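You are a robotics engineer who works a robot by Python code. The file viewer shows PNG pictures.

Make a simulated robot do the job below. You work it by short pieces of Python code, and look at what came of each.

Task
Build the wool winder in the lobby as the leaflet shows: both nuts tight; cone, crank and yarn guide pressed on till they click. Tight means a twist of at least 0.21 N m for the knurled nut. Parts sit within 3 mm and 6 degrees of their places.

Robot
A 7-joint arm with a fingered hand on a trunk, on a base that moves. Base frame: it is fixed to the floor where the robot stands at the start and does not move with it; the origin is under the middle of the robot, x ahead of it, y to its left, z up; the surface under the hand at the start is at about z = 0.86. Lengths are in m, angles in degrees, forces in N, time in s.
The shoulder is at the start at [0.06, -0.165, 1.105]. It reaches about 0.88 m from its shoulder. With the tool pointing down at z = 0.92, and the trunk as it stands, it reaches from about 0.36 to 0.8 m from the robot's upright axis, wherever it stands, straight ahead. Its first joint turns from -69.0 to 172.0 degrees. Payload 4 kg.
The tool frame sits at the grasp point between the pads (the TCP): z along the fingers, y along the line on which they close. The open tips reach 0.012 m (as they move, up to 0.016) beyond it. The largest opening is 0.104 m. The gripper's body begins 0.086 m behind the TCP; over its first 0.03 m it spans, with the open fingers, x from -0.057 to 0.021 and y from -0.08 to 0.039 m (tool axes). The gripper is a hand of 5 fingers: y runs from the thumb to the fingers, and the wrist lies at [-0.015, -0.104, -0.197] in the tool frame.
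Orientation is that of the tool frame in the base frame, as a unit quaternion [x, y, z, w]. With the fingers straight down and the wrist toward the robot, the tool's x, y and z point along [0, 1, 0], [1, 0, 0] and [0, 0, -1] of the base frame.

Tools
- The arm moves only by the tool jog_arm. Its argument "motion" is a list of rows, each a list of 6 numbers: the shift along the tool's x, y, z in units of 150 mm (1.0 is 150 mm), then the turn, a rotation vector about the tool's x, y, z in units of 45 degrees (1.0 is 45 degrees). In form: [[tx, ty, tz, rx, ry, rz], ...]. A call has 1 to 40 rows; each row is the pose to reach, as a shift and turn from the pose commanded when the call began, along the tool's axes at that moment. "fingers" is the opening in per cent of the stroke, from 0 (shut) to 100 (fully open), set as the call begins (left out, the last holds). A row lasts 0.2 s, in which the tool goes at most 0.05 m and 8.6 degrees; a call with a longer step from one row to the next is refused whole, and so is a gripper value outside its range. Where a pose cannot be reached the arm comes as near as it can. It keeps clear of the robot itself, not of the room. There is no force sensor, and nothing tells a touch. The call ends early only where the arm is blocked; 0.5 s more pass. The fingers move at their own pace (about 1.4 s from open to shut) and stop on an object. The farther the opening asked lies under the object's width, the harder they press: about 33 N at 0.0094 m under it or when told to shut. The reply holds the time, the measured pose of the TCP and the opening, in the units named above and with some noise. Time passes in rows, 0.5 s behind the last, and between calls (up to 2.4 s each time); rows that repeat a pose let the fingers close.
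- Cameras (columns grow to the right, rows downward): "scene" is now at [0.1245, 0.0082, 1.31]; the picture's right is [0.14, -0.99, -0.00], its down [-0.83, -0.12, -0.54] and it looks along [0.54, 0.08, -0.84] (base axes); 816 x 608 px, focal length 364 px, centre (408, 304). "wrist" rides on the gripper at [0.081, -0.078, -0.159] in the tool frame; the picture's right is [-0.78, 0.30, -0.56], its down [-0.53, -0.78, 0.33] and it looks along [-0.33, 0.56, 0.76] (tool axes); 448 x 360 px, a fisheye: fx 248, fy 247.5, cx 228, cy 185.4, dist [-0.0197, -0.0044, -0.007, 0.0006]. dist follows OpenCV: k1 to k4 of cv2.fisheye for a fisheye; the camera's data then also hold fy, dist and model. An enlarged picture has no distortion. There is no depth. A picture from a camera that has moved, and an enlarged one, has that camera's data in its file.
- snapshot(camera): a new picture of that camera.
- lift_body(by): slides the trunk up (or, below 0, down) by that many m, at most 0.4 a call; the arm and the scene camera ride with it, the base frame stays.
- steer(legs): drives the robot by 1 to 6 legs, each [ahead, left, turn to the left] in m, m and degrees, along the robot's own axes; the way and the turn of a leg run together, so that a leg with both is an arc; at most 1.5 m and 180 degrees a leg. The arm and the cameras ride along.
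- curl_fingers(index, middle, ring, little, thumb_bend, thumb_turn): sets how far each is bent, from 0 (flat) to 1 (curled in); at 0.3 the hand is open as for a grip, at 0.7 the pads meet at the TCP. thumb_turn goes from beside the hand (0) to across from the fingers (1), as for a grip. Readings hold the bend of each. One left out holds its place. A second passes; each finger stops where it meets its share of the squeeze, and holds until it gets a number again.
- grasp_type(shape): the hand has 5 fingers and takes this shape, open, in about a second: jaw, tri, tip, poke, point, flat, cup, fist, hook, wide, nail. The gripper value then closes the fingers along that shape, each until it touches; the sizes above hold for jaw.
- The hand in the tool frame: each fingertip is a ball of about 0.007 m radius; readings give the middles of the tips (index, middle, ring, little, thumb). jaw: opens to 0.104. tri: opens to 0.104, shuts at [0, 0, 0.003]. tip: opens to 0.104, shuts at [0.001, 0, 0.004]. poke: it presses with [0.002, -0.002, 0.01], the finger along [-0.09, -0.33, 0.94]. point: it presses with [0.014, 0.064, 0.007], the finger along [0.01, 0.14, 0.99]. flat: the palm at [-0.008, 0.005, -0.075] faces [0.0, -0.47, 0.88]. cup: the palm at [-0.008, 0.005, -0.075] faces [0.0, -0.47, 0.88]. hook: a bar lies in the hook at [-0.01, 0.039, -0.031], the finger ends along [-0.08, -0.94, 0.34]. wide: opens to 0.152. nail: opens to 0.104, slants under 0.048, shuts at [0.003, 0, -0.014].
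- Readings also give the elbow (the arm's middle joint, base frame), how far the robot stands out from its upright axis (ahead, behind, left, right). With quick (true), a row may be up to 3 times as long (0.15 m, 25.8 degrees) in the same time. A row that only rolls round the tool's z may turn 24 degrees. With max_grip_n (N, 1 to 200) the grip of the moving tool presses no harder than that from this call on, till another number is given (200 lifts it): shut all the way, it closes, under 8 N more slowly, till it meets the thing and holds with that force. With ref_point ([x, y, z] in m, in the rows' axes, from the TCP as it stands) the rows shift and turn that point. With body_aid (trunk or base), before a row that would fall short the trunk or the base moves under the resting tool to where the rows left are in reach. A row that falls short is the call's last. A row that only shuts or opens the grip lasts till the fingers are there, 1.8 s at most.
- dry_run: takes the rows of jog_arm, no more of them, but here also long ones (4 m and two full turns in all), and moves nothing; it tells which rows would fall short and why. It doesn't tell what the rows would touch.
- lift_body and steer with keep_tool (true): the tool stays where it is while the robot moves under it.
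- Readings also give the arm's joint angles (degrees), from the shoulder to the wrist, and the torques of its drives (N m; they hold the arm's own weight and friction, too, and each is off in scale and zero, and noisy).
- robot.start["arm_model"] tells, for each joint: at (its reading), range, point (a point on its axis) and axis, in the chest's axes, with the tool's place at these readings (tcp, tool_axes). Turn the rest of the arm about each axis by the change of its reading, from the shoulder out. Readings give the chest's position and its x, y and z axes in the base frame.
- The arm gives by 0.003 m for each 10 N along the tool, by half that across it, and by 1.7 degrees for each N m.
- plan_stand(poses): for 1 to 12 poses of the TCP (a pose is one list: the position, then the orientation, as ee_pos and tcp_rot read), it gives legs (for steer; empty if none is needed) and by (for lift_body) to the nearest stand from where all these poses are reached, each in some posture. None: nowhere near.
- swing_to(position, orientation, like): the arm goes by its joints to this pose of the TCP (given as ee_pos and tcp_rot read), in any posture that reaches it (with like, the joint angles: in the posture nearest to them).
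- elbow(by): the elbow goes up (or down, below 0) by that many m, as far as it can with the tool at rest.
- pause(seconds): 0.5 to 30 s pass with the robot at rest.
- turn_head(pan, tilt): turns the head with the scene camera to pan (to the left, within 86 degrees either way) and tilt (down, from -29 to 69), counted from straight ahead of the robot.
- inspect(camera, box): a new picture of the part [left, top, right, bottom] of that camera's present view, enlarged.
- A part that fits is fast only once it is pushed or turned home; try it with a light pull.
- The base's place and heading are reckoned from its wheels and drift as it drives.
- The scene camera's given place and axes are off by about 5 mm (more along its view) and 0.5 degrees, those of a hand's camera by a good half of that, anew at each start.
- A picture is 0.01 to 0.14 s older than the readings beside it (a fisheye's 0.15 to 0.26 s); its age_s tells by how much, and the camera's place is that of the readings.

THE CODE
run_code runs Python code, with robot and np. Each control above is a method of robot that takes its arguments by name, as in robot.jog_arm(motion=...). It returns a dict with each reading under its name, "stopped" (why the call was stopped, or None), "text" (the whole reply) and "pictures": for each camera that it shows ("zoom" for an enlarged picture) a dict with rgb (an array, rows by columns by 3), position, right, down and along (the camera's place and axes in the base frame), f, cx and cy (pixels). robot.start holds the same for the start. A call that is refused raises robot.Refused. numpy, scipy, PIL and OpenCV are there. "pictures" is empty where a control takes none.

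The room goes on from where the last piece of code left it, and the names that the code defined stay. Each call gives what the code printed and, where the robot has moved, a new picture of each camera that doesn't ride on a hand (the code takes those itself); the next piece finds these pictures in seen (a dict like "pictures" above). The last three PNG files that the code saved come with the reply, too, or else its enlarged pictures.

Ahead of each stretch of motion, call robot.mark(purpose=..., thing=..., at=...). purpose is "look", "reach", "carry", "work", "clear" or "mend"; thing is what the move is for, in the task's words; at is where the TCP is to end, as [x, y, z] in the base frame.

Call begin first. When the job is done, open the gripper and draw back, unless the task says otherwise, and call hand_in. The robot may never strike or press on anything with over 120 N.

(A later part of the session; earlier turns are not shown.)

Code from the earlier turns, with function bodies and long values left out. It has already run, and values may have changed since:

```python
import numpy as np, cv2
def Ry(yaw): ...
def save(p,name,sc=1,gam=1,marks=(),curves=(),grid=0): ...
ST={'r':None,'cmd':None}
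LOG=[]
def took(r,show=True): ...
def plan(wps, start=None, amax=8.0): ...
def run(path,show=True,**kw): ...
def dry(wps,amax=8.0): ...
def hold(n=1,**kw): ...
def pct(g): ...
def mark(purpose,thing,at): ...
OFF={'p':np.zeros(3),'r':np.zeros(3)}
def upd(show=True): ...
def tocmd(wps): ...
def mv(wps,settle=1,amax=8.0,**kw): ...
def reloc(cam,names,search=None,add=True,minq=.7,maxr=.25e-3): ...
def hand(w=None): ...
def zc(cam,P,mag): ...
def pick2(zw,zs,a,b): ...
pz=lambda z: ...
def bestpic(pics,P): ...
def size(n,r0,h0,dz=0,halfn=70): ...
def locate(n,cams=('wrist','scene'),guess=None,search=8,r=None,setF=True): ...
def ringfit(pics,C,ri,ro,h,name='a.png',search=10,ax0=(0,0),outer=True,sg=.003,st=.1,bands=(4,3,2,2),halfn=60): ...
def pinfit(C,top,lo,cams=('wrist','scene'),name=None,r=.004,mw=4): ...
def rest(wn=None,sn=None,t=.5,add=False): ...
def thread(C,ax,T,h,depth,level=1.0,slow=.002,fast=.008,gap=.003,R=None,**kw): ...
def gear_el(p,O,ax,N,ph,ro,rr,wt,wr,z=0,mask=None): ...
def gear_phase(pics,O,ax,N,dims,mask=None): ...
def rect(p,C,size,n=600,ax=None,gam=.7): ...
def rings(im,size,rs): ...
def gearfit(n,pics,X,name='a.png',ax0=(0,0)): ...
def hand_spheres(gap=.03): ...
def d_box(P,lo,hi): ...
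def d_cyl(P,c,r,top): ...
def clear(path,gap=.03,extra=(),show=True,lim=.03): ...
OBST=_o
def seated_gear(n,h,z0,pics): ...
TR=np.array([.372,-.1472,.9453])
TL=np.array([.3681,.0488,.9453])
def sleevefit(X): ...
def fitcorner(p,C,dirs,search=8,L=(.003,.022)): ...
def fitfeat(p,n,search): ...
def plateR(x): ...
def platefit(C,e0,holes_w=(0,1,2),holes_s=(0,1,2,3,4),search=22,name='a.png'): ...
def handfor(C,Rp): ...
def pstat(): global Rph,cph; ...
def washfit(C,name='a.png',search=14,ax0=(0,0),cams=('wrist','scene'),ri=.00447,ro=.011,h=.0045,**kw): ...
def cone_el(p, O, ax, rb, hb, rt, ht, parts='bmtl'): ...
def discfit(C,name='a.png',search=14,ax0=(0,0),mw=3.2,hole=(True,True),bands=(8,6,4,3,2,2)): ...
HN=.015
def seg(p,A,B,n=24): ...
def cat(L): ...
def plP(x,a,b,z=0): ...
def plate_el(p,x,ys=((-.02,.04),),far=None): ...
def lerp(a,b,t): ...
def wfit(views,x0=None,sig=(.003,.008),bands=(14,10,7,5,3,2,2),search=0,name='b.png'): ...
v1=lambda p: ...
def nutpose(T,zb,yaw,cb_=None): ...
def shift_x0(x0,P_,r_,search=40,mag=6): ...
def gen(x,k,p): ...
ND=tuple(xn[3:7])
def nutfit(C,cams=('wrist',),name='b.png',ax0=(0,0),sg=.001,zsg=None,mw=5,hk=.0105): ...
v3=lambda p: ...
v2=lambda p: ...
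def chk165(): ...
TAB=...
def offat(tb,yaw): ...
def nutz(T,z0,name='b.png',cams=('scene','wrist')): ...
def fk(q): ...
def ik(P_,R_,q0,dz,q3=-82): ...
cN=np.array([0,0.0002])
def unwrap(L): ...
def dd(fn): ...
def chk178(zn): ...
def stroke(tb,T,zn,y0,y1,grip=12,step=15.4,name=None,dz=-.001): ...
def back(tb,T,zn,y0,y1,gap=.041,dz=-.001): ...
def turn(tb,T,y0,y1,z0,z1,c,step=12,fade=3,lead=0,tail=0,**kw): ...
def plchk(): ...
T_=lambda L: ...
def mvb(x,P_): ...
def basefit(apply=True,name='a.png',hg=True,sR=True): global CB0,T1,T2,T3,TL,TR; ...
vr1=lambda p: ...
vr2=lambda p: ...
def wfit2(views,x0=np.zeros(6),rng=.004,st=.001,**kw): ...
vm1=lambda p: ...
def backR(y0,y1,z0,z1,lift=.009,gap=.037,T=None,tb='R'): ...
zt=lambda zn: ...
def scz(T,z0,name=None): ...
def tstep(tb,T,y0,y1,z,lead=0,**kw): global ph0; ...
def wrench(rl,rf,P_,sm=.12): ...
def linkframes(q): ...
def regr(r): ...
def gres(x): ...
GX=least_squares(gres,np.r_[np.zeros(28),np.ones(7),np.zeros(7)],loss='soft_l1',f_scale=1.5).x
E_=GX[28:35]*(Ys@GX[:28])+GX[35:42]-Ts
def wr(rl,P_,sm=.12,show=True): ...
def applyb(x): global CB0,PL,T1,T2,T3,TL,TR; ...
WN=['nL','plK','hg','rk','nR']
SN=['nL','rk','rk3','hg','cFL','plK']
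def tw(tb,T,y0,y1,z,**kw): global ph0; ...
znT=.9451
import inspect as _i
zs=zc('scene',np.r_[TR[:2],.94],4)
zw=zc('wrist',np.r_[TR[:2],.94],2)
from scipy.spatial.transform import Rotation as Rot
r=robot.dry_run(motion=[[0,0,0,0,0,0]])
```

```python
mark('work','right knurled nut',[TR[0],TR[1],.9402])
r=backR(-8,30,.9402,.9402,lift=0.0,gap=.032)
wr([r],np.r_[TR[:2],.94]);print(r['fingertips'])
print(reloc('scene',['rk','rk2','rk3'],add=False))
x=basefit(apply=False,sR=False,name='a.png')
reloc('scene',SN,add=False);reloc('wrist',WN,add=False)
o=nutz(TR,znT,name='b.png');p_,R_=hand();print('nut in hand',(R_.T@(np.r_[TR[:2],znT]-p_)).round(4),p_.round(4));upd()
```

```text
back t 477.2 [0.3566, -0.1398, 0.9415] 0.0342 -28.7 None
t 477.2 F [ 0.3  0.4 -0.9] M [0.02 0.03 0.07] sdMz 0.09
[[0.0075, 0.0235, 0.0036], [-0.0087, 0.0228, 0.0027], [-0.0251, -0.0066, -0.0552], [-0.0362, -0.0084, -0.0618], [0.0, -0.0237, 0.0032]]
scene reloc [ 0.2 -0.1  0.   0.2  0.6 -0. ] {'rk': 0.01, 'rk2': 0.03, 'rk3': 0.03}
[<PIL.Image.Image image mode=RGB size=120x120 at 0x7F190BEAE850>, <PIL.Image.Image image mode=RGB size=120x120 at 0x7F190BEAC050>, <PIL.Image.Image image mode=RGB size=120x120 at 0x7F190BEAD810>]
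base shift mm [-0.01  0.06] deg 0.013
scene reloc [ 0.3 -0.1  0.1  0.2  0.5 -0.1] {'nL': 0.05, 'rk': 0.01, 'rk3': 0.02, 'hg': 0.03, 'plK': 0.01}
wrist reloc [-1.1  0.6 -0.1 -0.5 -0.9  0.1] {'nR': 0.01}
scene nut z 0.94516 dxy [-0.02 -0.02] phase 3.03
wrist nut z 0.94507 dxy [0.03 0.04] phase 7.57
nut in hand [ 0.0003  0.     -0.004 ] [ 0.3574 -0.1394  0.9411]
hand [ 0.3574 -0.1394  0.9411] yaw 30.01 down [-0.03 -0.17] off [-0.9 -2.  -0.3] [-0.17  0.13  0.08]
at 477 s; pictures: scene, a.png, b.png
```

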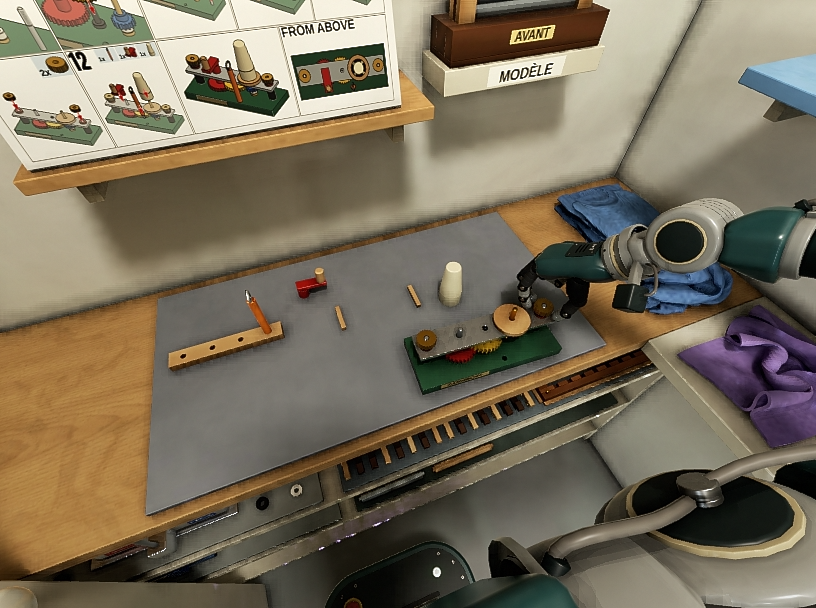

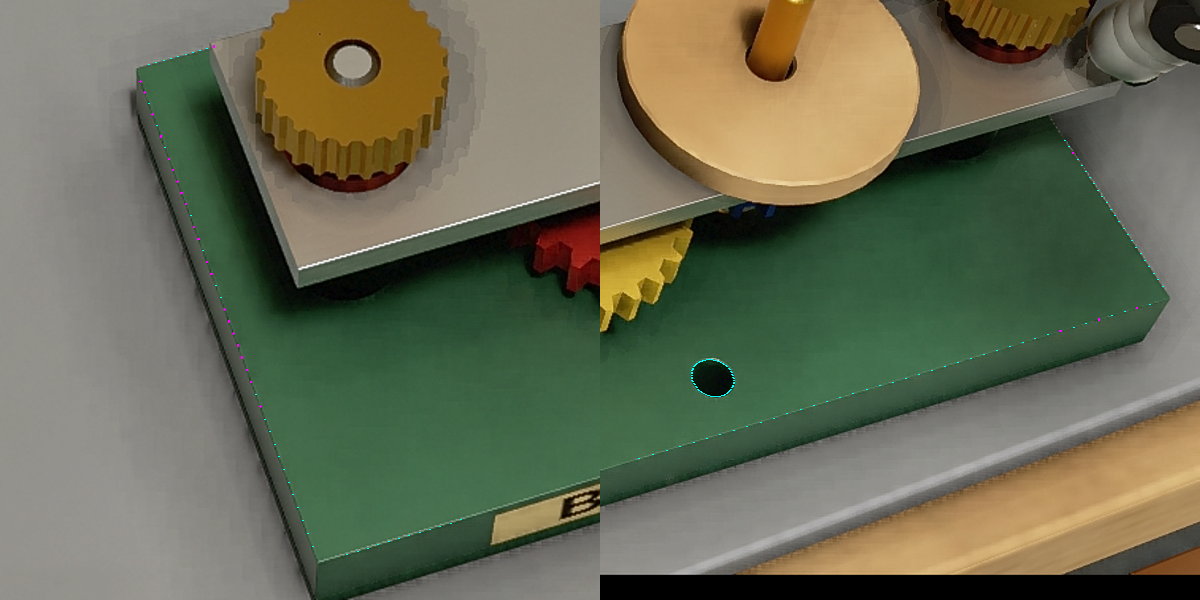

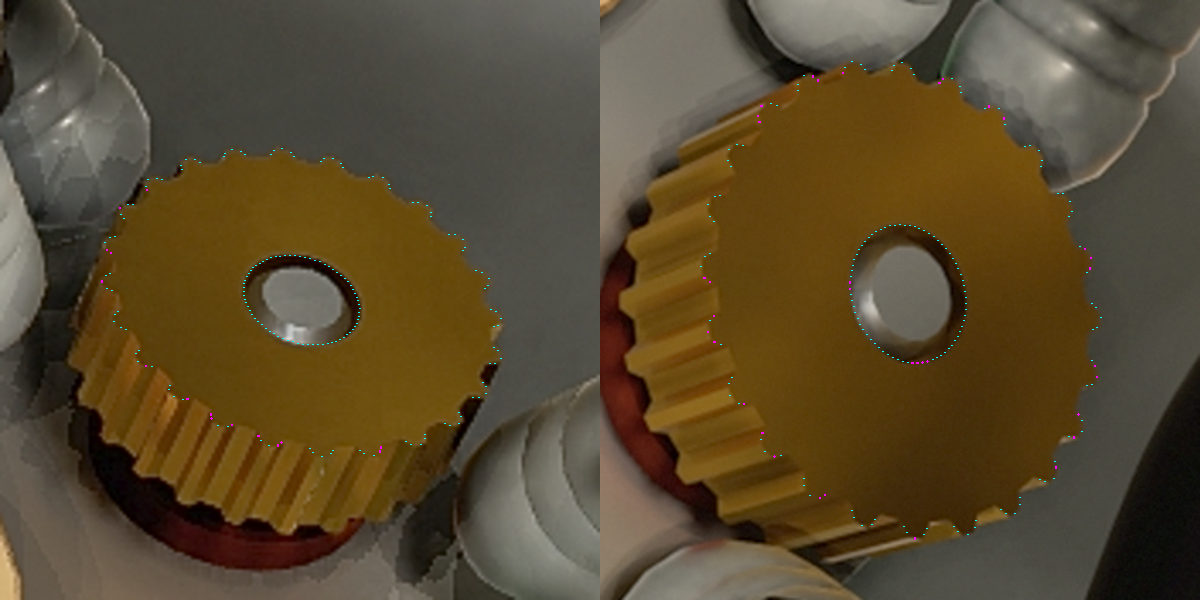

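```python
reloc('scene',SN,add=False);reloc('wrist',WN,add=False)
o=nutz(TR,znT,name='b.png');p_,R_=hand();print('nut in hand',(R_.T@(np.r_[TR[:2],znT]-p_)).round(4),p_.round(4));upd()
ph0=np.degrees(o[0][3])%15
print(offat('R',30))
```

```text
scene reloc [ 0.3 -0.1  0.1  0.2  0.5 -0.1] {'nL': 0.05, 'rk': 0.01, 'rk3': 0.01, 'hg': 0.03, 'plK': 0.01}
wrist reloc [-1.1  0.6 -0.1 -0.5 -0.9  0.1] {'nR': 0.01}
scene nut z 0.94515 dxy [-0.02 -0.01] phase 3.02
wrist nut z 0.94506 dxy [0.04 0.05] phase 7.56
nut in hand [ 0.0003  0.     -0.004 ] [ 0.3574 -0.1394  0.9411]
hand [ 0.3574 -0.1394  0.9411] yaw 30.01 down [-0.03 -0.17] off [-0.9 -2.  -0.3] [-0.17  0.13  0.08]
(array([-0.0012, -0.0018, -0.0013]), array([0.    , 0.0017, 0.0012]))
at 477 s; pictures: b.png
```

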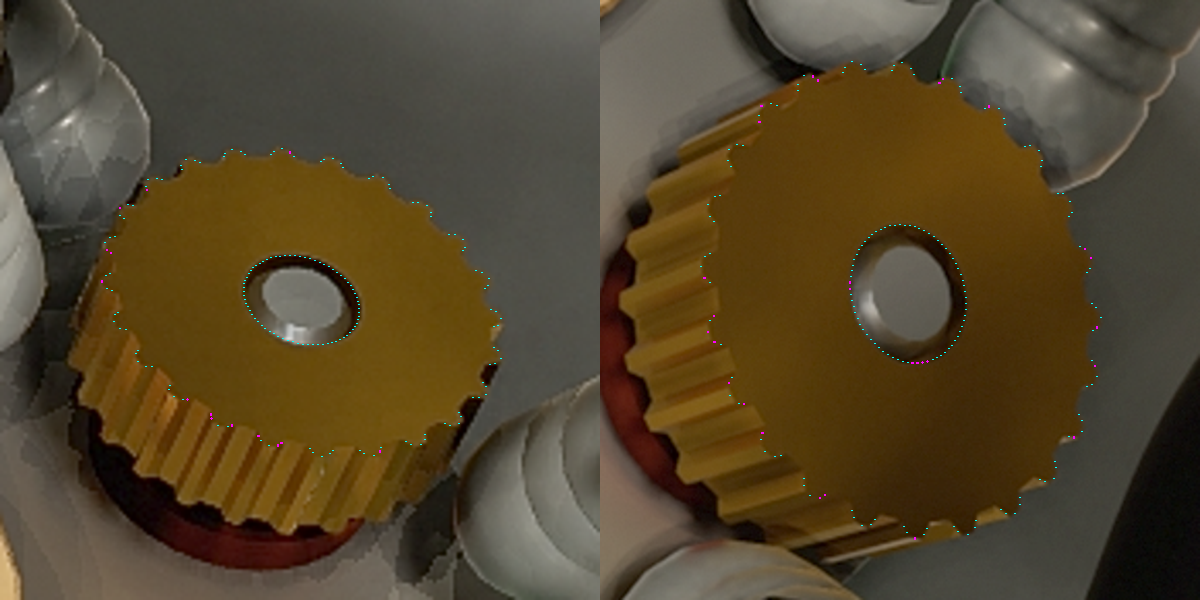

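```python
mark('work','right knurled nut',[TR[0],TR[1],.9402])
r=hold(2,fingers=pct(.0125),max_grip_n=22)
wr([r],np.r_[TR[:2],.94]);print([r['fingertips'][i] for i in (0,1,4)],r['finger_gap'])
reloc('scene',SN,add=False);reloc('wrist',WN,add=False)
o=nutz(TR,znT,name='b.png');p_,R_=hand();print('nut in hand',(R_.T@(np.r_[TR[:2],znT]-p_)).round(4),p_.round(4));upd()
```

```text
t 478.5 pos [0.3557, -0.1394, 0.9409] yaw 30.0 tilt 0.26 gap 0.0223 stop None 
   q [33.6, 109.9, -55.7, 123.8, 106.6, -28.7, -21.0] elbow [-0.0036, -0.2733, 1.2776] chest [-0.0195, 0.2118, 1.1891]
t 478.5 F [3.  0.7 0.2] M [-0.03 -0.01 -0.17] sdMz 0.09
[[0.0079, 0.017, 0.0028], [-0.009, 0.0169, 0.0033], [0.0003, -0.0182, 0.0025]] 0.0223
scene reloc [ 0.3 -0.1  0.1  0.1  0.5 -0.1] {'nL': 0.06, 'rk': 0.03, 'rk3': 0.03, 'hg': 0.07, 'plK': 0.04}
wrist reloc [ 0.1  1.7  0.2 -0.9 -1.4  0.1] {'nL': 0.04, 'plK': 0.22, 'hg': 0.08, 'nR': 0.09}
scene nut z 0.94501 dxy [-0.01 -0.01] phase 3.02
wrist nut z 0.94501 dxy [ 0.   -0.04] phase 3.19
nut in hand [-0.0001  0.001  -0.0042] [ 0.3564 -0.1395  0.9409]
hand [ 0.3564 -0.1395  0.9409] yaw 29.98 down [-0.18 -0.21] off [-1.9 -2.1 -0.5] [-0.21  0.28  0.04]
at 479 s; pictures: scene, b.png
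```

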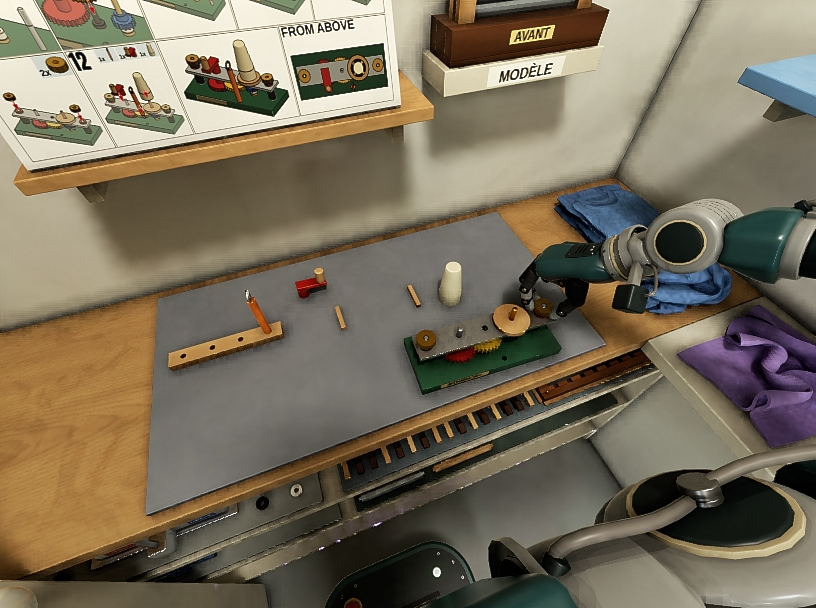

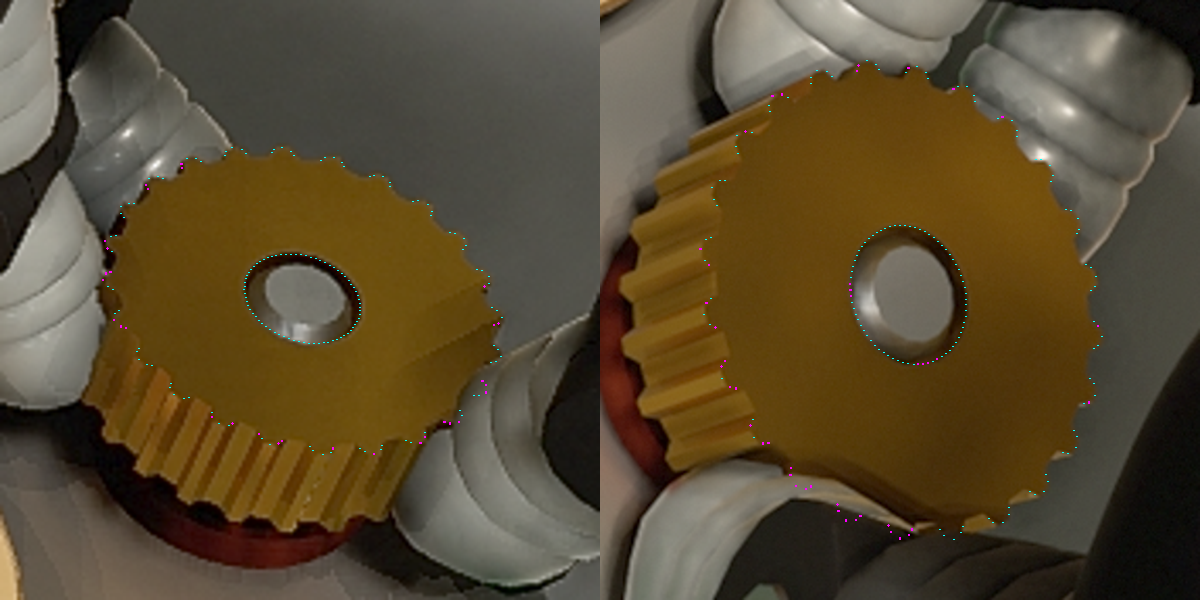

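```python
cN=np.array([.0003,.0015])
ph0=3.02
r=tw('R',TR,30,15,.9400)
```

```text
t 479.6 F [ 0.4 -2.5  0.1] M [-0.03  0.01 -0.09] sdMz 0.09
yaw 15 z 0.94503 dxy [-0.01 -0.  ] phase 2.7 turned (mod 15) 0.3 gap 0.021 [[0.0087, 0.0163, 0.0037], [-0.0081, 0.0177, 0.0032], [-0.0061, -0.0173, 0.002]] [3.78, 11.96, 6.02, -2.15, -0.57, 0.38, 0.01] None
at 480 s; pictures: scene, b.png
```

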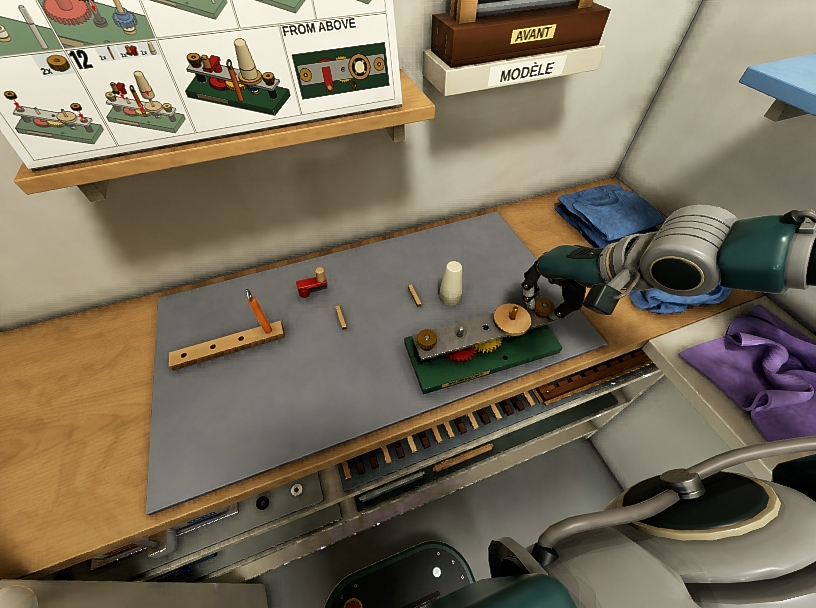

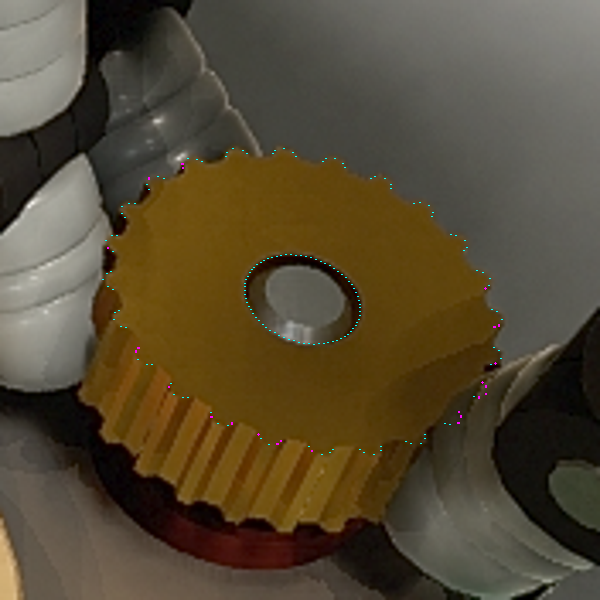

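```python
reloc('wrist',WN,add=False)
o=nutz(TR,znT,name='b.png');p_,R_=hand();print('nut in hand',(R_.T@(np.r_[TR[:2],znT]-p_)).round(4),p_.round(4));upd();print(ST['r']['ee_pos'],ST['r']['bend'])
zw=zc('wrist',np.r_[TR[:2],.94],2.5);save(zw,'a.png',2,.6)
```

```text
wrist reloc [ -0.4  -1.   -0.5   0.4  -2.  -14.9] {'plK': 0.11, 'hg': 0.08, 'nR': 0.18}
scene nut z 0.94502 dxy [-0. -0.] phase 2.66
wrist nut z 0.94492 dxy [-0.06 -0.1 ] phase 2.59
nut in hand [-0.0018  0.0016 -0.0039] [ 0.3552 -0.1379  0.9412]
hand [ 0.3552 -0.1379  0.9412] yaw 15.95 down [-0.02 -0.31] off [-1.6  0.3 -0.1] [-0.32  0.12  0.98]
[0.3549, -0.1379, 0.9399] [0.63, 0.62, 1.0, 1.0, 0.62, 1.0]
at 480 s; pictures: b.png, a.png
```

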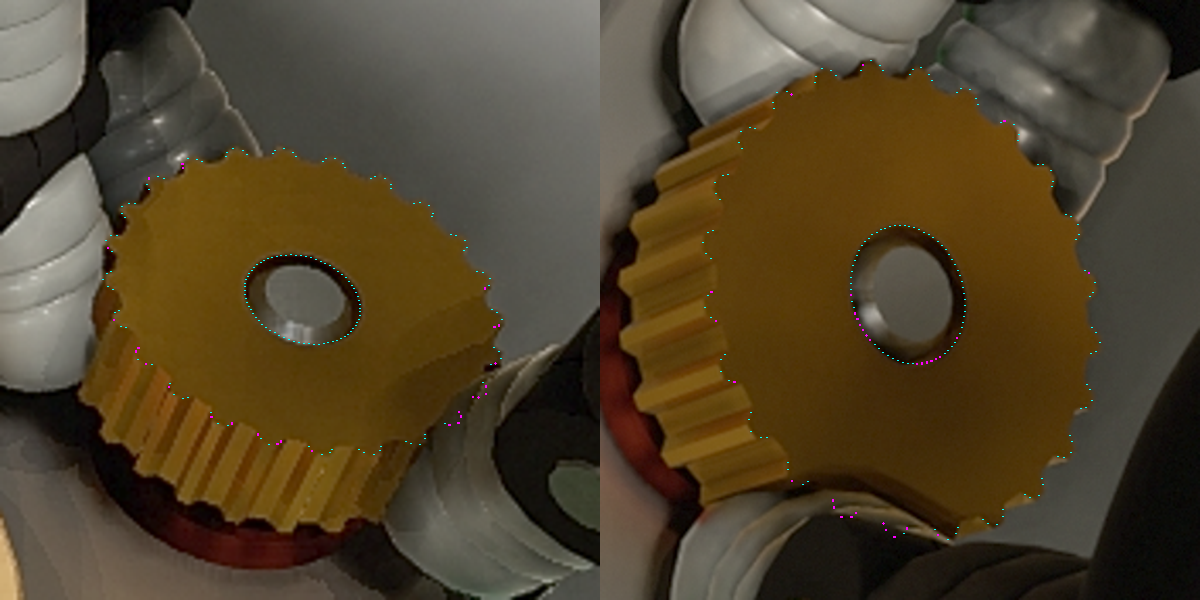

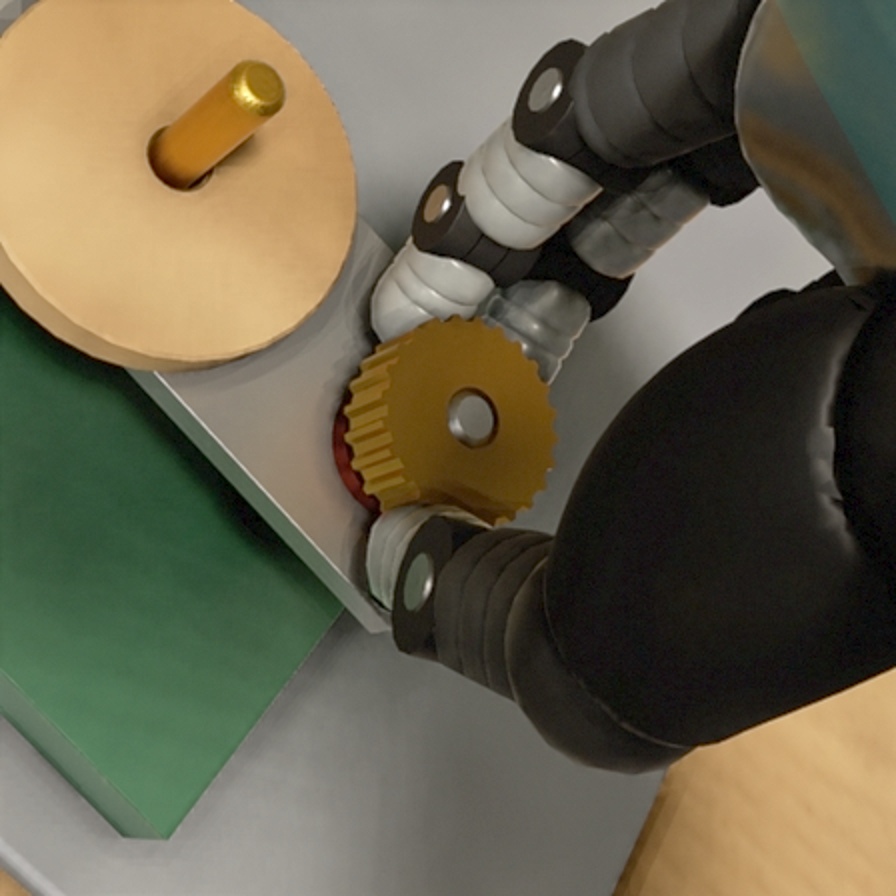

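```python
def rd(r):
    import contextlib,io
    w_=wr([r],np.r_[TR[:2],.94] if r['ee_pos'][1]<-.05 else np.r_[TL[:2],.94],show=False);R=Rot.from_quat(r['tcp_rot']).as_matrix();ft=np.array(r['fingertips'])*1e3
    print('t %.1f'%r['t'],r['ee_pos'],'yaw %.1f'%np.degrees(np.arctan2(R[1,1],R[0,1])),'gap',r['finger_gap'],ft[0].round(1),ft[1].round(1),ft[4].round(1),'Ftool',(R.T@w_[:3]).round(1),'Mz %.2f'%w_[5],r['stopped']);return w_
def phs(T,z=None):
    import contextlib,io
    with contextlib.redirect_stdout(io.StringIO()):
        reloc('scene',SN,add=False);o=nutz(T,z or znT,cams=('scene',),name='b.png')
    print('   phase %.1f'%(np.degrees(o[0][3])%15),'z %.5f'%o[0][2],((o[0][:2]-T[:2])*1e3).round(2));return np.degrees(o[0][3])%15
took(robot.pause(seconds=.5),False);rd(ST['r']);phs(TR)
```

```text
t 480.1 [0.3549, -0.1382, 0.9401] yaw 15.5 gap 0.0205 [ 8.7 16.3  3.7] [-8.7 17.4  3.3] [ -3.2 -17.    2. ] Ftool [-4.2  1.1  1.3] Mz -0.15 None
   phase 2.5 z 0.94501 [-0.01 -0.01]
at 480 s; pictures: scene, b.png
```

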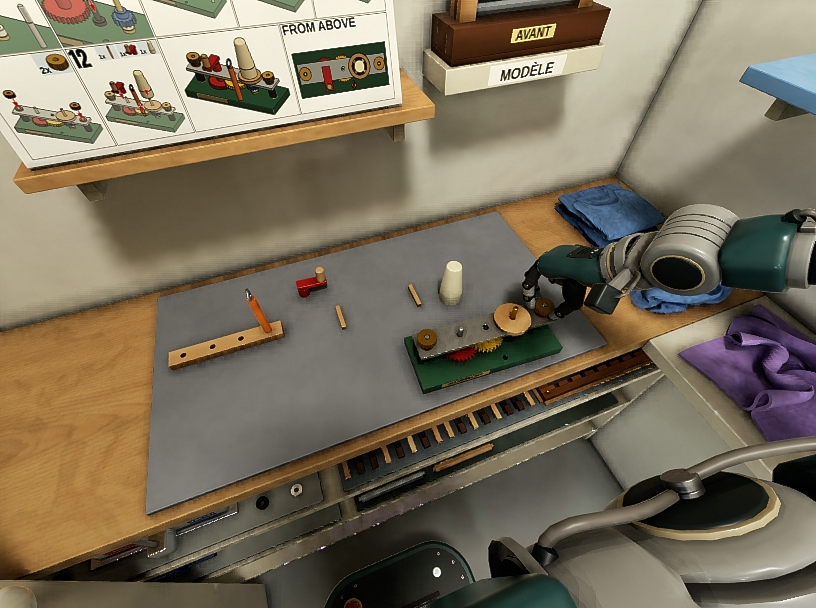

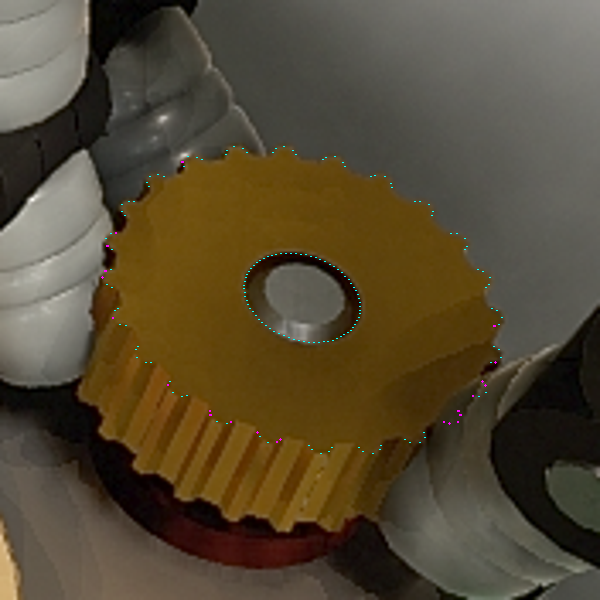

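```python
cN=np.array([-.0002,.0015])
r=turn('R',TR,15,4,.94,.94,cN,step=9,show=False);rd(r);phs(TR)
```

```text
t 481.1 [0.355, -0.1409, 0.9411] yaw 4.5 gap 0.0202 [ 8.7 16.6  3.6] [-9.  15.7  2.8] [ -2.6 -17.6   2.5] Ftool [ 2.8 -1.7  0.4] Mz -0.36 None
   phase 2.3 z 0.94505 [-0.02 -0.02]
at 481 s; pictures: scene, b.png
```

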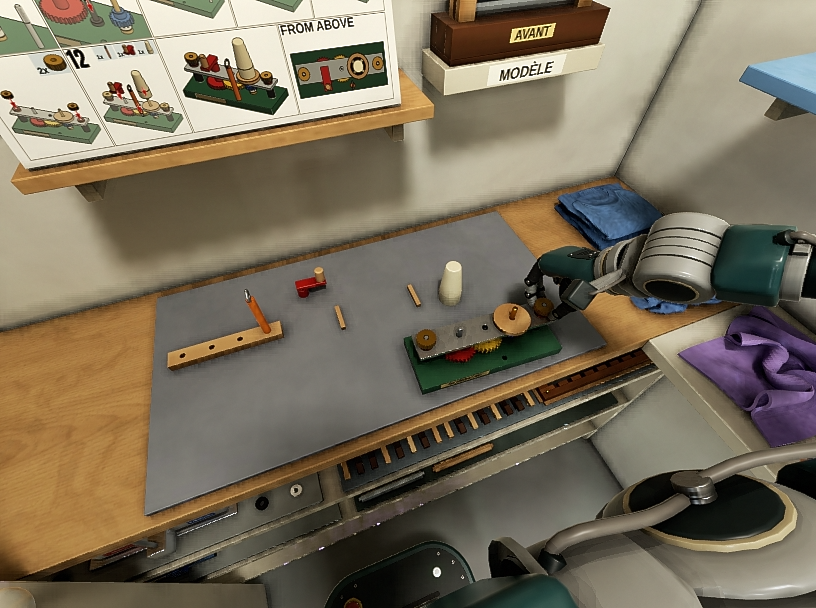

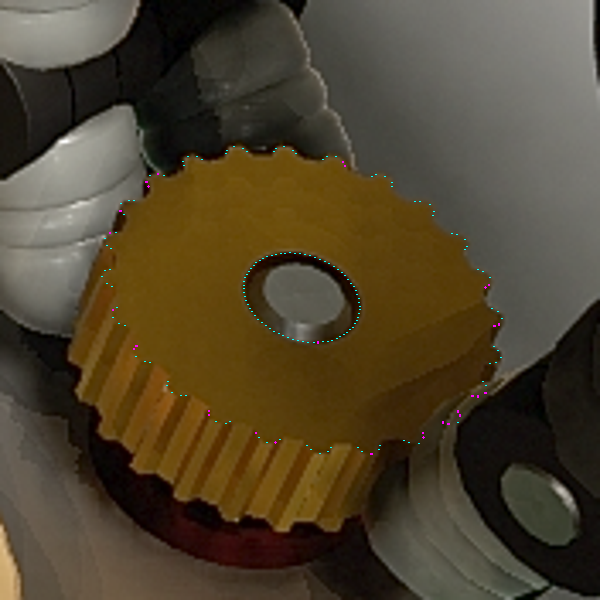

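```python
cN=np.array([.0001,.0015])
r=turn('R',TR,4,-2,.94,.94,cN,step=9,show=False);rd(r);phs(TR)
```

```text
t 481.9 [0.3548, -0.1413, 0.9413] yaw -1.5 gap 0.0202 [ 9.2 18.1  4.1] [-7.9 17.   3.2] [ -3.5 -16.    1.5] Ftool [ 3.6 -1.4 -0.5] Mz -0.35 None
   phase 2.2 z 0.94510 [-0.03 -0.02]
at 482 s; pictures: scene, b.png
```

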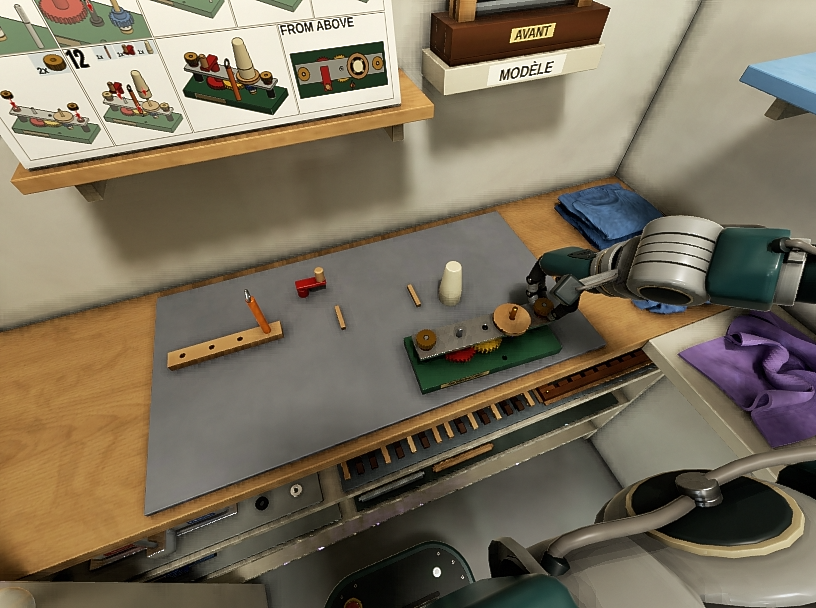

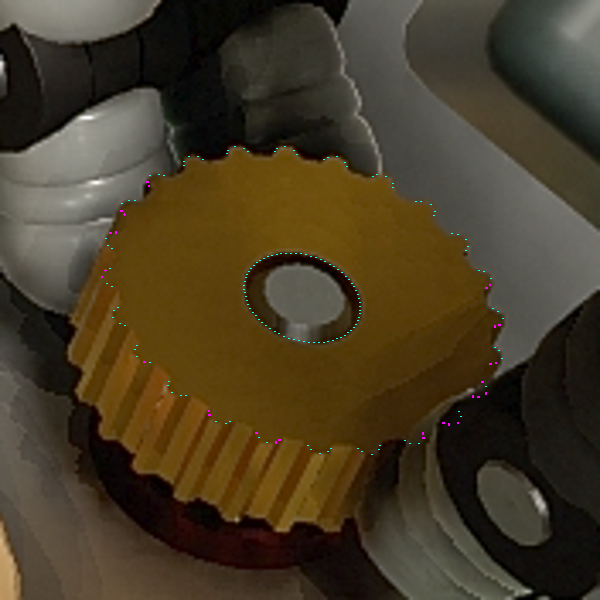

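```python
print('left');phs(TL,.9453)
p0,R0=ST['cmd'];print(OFF)
OFF['p'],OFF['r']=offat('L',80)
cN=np.array([0,.0015])
PLn=np.r_[TL[:2],0]-Ry(80)@np.r_[cN,0]
W=[(np.r_[TR[:2]+[-.001,0],.955],-2,.008),(np.r_[TR[:2]+[0,.005],.988],4,.02),(PLn+[0,-.01,.988],76,.04),(PLn+[0,0,.958],80,.015)]
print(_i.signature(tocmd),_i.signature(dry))
print(dry(tocmd(W)))
clear(plan(W),.038)
print(OBST.keys())
```

```text
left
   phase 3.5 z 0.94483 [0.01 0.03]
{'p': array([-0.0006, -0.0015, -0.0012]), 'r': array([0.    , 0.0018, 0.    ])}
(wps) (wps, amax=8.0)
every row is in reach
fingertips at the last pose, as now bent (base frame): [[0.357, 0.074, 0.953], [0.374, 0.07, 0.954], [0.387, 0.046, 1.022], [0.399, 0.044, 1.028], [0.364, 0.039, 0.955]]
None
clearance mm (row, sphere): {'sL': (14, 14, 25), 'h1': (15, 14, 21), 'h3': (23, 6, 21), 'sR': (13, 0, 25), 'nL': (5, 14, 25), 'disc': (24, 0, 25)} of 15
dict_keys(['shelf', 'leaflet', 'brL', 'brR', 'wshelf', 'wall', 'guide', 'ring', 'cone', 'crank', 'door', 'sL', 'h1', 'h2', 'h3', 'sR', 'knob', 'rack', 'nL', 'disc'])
at 482 s; pictures: scene, b.png
```

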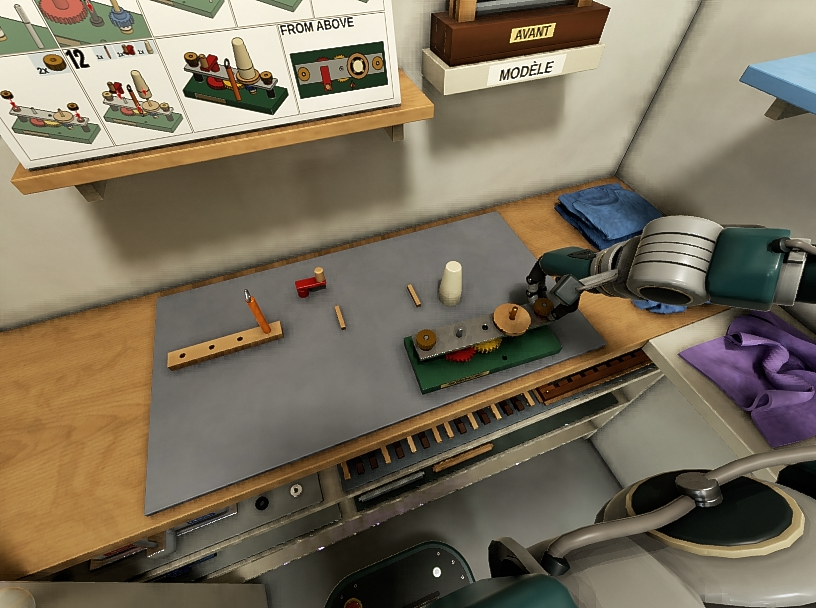

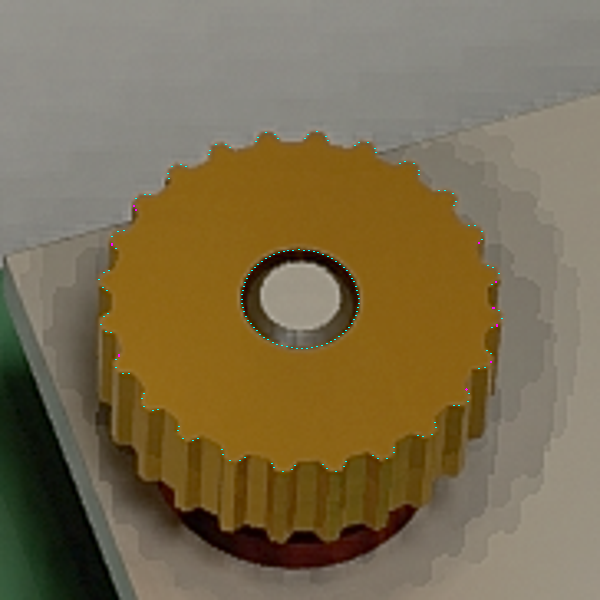

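```python
mark('reach','left knurled nut',PLn+[0,0,.958])
path=[ST['cmd']]+plan(tocmd(W))
r=run(path,fingers=pct(.038),max_grip_n=22)
rest();upd()
print('right');phs(TR);print('left');o=nutz(TL,.945,name='b.png');p_,R_=hand();print('nut in hand',(R_.T@(np.r_[TL[:2],.945]-p_)).round(4))
x=basefit(apply=False,sR=False,name=None)
```

```text
t 486.4 pos [0.3644, 0.0546, 0.9578] yaw 79.9 tilt 0.41 gap 0.0391 stop None 
   q [35.3, 68.3, -33.2, 125.8, 97.9, -72.6, -33.8] elbow [0.1316, -0.2626, 1.0882] chest [-0.0183, 0.2121, 1.1871]
wrist reloc [-0.1  2.3 -0.7  0.1 -0.3  1. ] {'nL': 0.04, 'plK': 0.09, 'hg': 0.09, 'rk': 0.02}
scene reloc [ 0.4 -0.1  0.1  0.2  0.5 -0. ] {'nL': 0.06, 'rk': 0.02, 'rk3': 0.02, 'hg': 0.03, 'plK': 0.01}
hand [0.3644 0.0543 0.957 ] yaw 79.88 down [ 0.01 -0.12] off [ 0.1 -2.5 -1.1] [ 0.13 -0.07 -0.09]
right
   phase 2.8 z 0.94518 [-0.02 -0.01]
left
scene nut z 0.94493 dxy [0.01 0.04] phase 3.49
wrist nut z 0.94499 dxy [-0.02 -0.01] phase 3.46
nut in hand [0.0002 0.0025 0.012 ]
base shift mm [-0.01  0.  ] deg 0.0
at 487 s; pictures: scene, b.png
```

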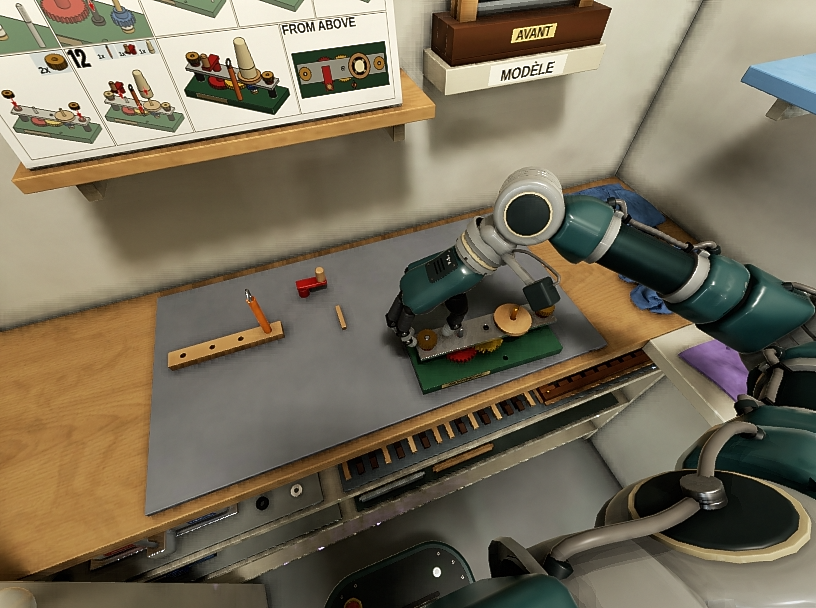

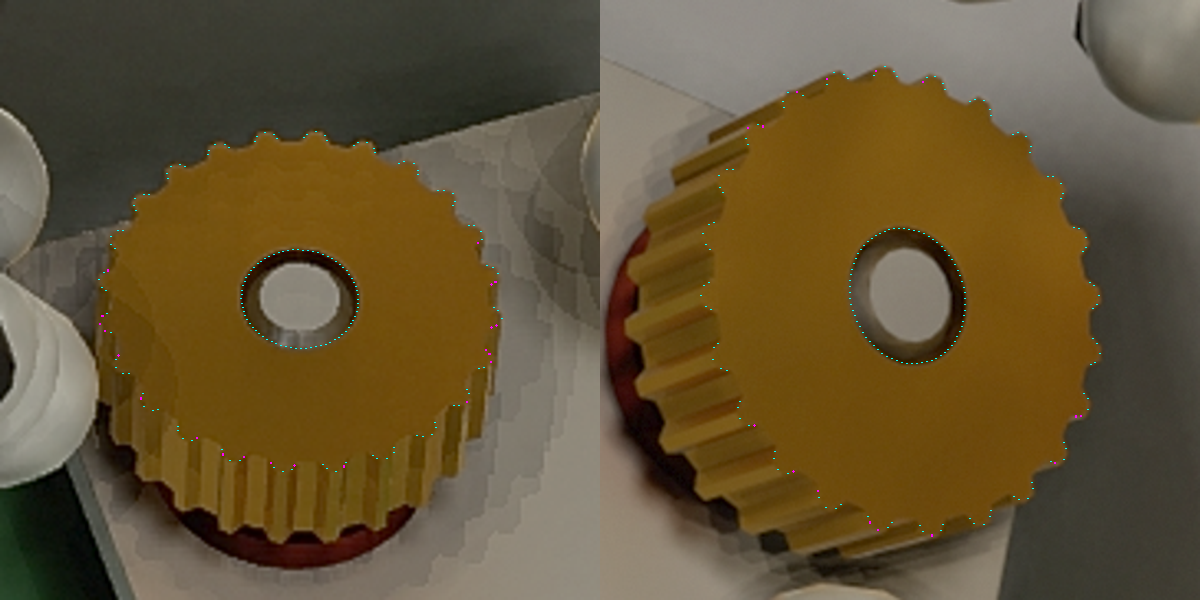

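```python
d=np.r_[OFF['p']*1e3,np.degrees(OFF['r'])]-np.r_[offat('L',80)[0]*1e3,np.degrees(offat('L',80)[1])]
for k in TAB['L']: TAB['L'][k]=TAB['L'][k]+d*np.array([.7,.7,.8,.7,.7,.7])
cN=np.array([0,.0012]);PLn=np.r_[TL[:2],0]-Ry(80)@np.r_[cN,0]
mark('work','left knurled nut',PLn+[0,0,.9412])
r=mv([(PLn+[0,0,.9412],80,.009)],settle=0,fingers=pct(.033));rd(r)
r=run([ST['cmd']]*2,show=False,fingers=pct(.0125),max_grip_n=22);rd(r);phs(TL,.945)
r=turn('L',TL,80,55,.9412,.9412,cN,step=9,show=False);rd(r);phs(TL,.945)
```

```text
t 487.7 pos [0.3623, 0.0565, 0.9414] yaw 79.9 tilt 0.41 gap 0.0312 stop None 
   q [33.2, 68.1, -34.1, 125.8, 96.0, -70.7, -34.6] elbow [0.1287, -0.26, 1.0828] chest [-0.0185, 0.2117, 1.1871]
t 487.7 [0.3623, 0.0565, 0.9414] yaw 79.9 gap 0.0312 [ 8.3 22.2  4.3] [-9.4 22.6  3.1] [  0.1 -22.    3.5] Ftool [0.1 0.4 0. ] Mz 0.01 None
t 489.2 [0.3621, 0.0568, 0.9412] yaw 80.0 gap 0.0185 [ 9.2 16.2  3.6] [-10.3  15.6   4.1] [ -0.8 -17.9   3.6] Ftool [-1.   0.4  0.1] Mz -0.02 None
   phase 3.5 z 0.94485 [0.02 0.04]
t 490.4 [0.3613, 0.0581, 0.9417] yaw 55.7 gap 0.0187 [ 8.9 14.9  3.7] [-10.2  18.    4.5] [ -2.8 -18.1   1.6] Ftool [-3.6 -0.2 -1.9] Mz -0.27 None
   phase 2.7 z 0.94482 [0.01 0.02]
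at 490 s; pictures: scene, b.png
```

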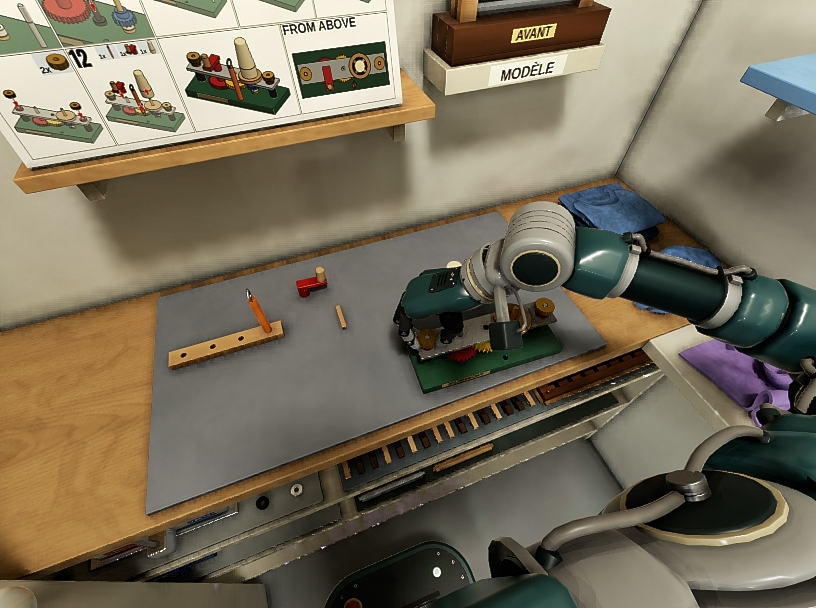

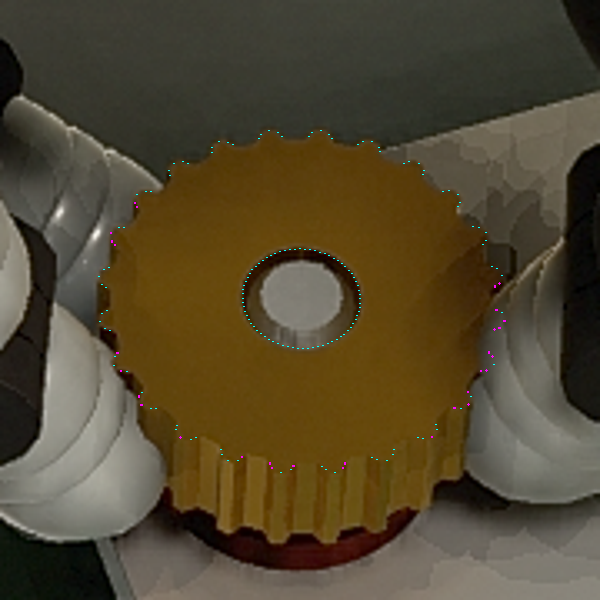

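```python
cN=np.array([-.0005,.0012])
r=turn('L',TL,55,47,.9412,.9412,cN,step=9,show=False);rd(r);phs(TL,.945)
```

```text
t 491.3 [0.3614, 0.0582, 0.9418] yaw 47.4 gap 0.0182 [ 8.9 14.9  3.7] [-10.2  18.    4.5] [ -2.8 -18.1   1.6] Ftool [-2.1 -2.7 -4.2] Mz -0.32 None
   phase 14.9 z 0.94486 [0.02 0.04]
at 491 s; pictures: scene, b.png
```

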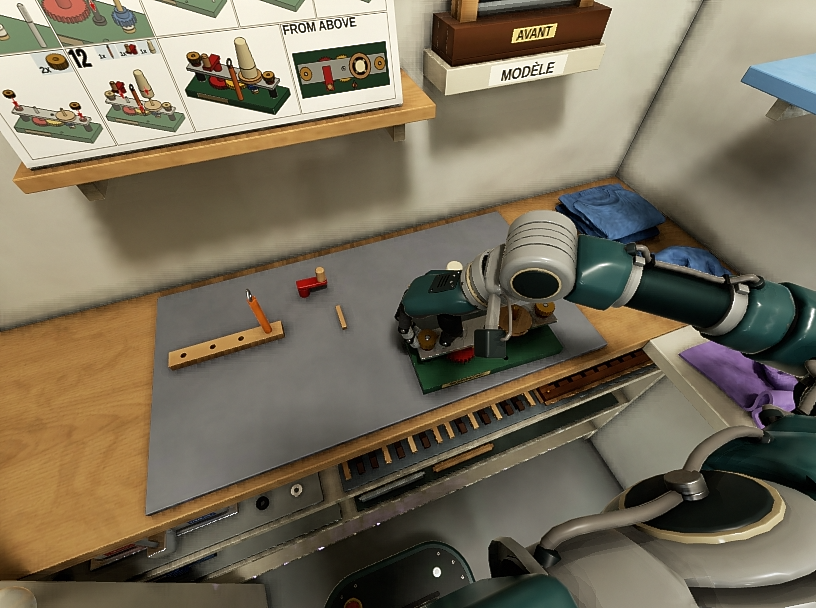

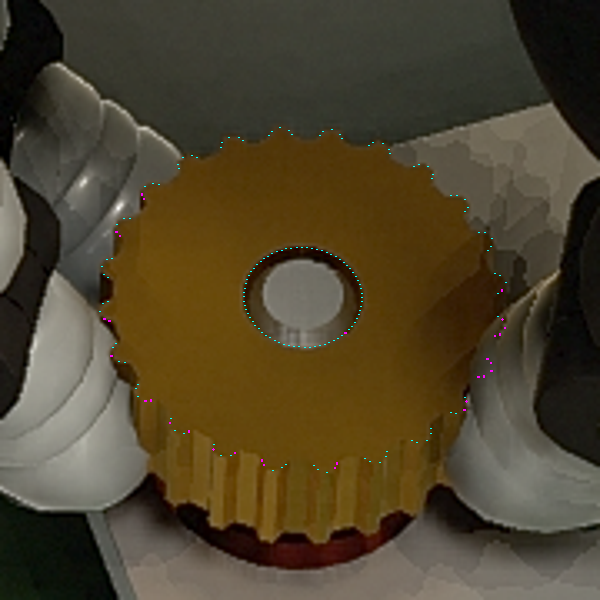

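```python
cN=np.array([-.0008,.0008])
r=turn('L',TL,47,40,.9412,.9415,cN,step=9,show=False);rd(r);phs(TL,.945)
x=basefit(apply=False,sR=False,name=None)
```

```text
t 492.2 [0.362, 0.0589, 0.9416] yaw 40.5 gap 0.0182 [ 7.8 13.8  2.8] [-10.2  18.    4.5] [  6.6 -14.8   1.5] Ftool [-5.2 -2.9 -2.3] Mz -0.20 None
   phase 8.8 z 0.94483 [0.02 0.05]
base shift mm [0.03 0.04] deg 0.002
at 492 s; pictures: scene, b.png
```

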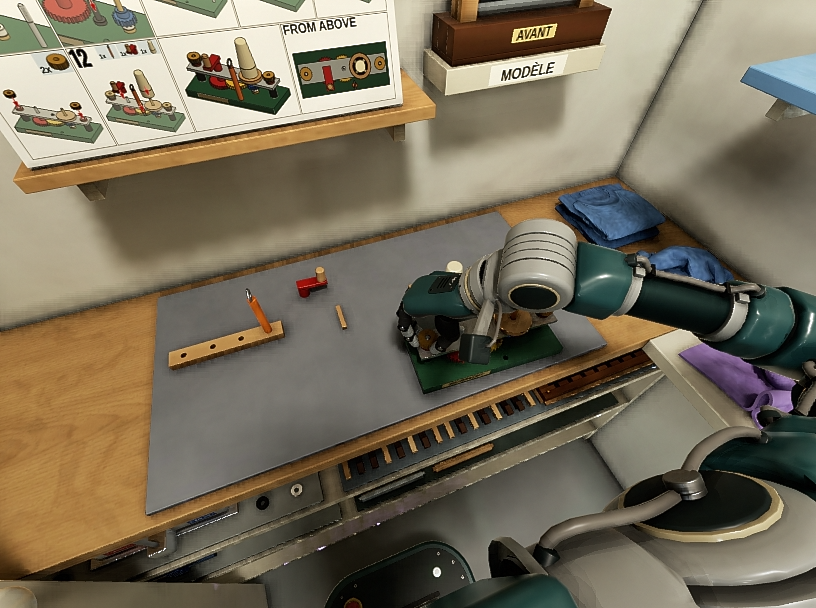

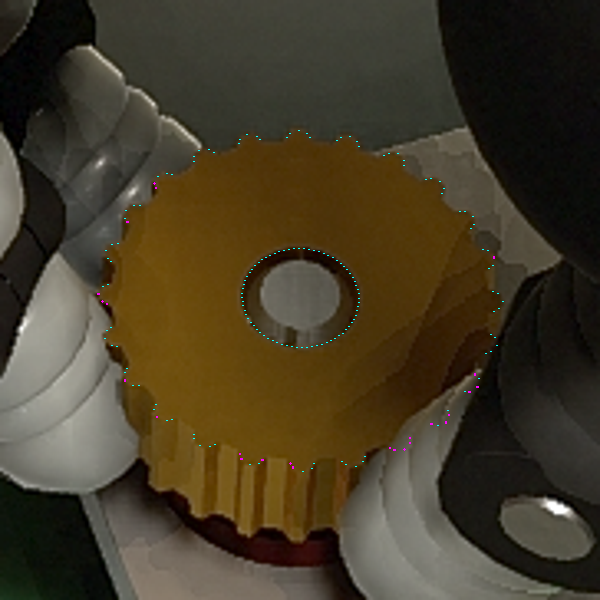

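```python
def ins(cam,box,name,sc=1,gam=1):
    p=robot.inspect(camera=cam,box=box)['pictures']['zoom'];save(p,name,sc,gam);return p
ins('scene',[60,40,200,145],'a.png',1.3)
ins('scene',[185,20,320,125],'b.png',1.3)
ins('scene',[280,15,400,110],'c.png',1.3)
# torque bias check
B={-1:[],1:[]};py=None
for r in LOG:
    if 'fingertips' not in r: continue
    R=Rot.from_quat(r['tcp_rot']).as_matrix();y=np.degrees(np.arctan2(R[1,1],R[0,1]))
    if py is not None and abs(y-py)>8 and (r['finger_gap']>.03 or r['ee_pos'][2]>.965):
        B[int(np.sign(y-py))].append(wr([r],np.array(r['ee_pos']),show=False)[5])
    py=y
for k in B: print(k,len(B[k]),np.mean(B[k]).round(3),np.std(B[k]).round(3))
```

```text
-1 7 0.015 0.068
1 29 -0.016 0.056
at 492 s; pictures: a.png, b.png, c.png
```

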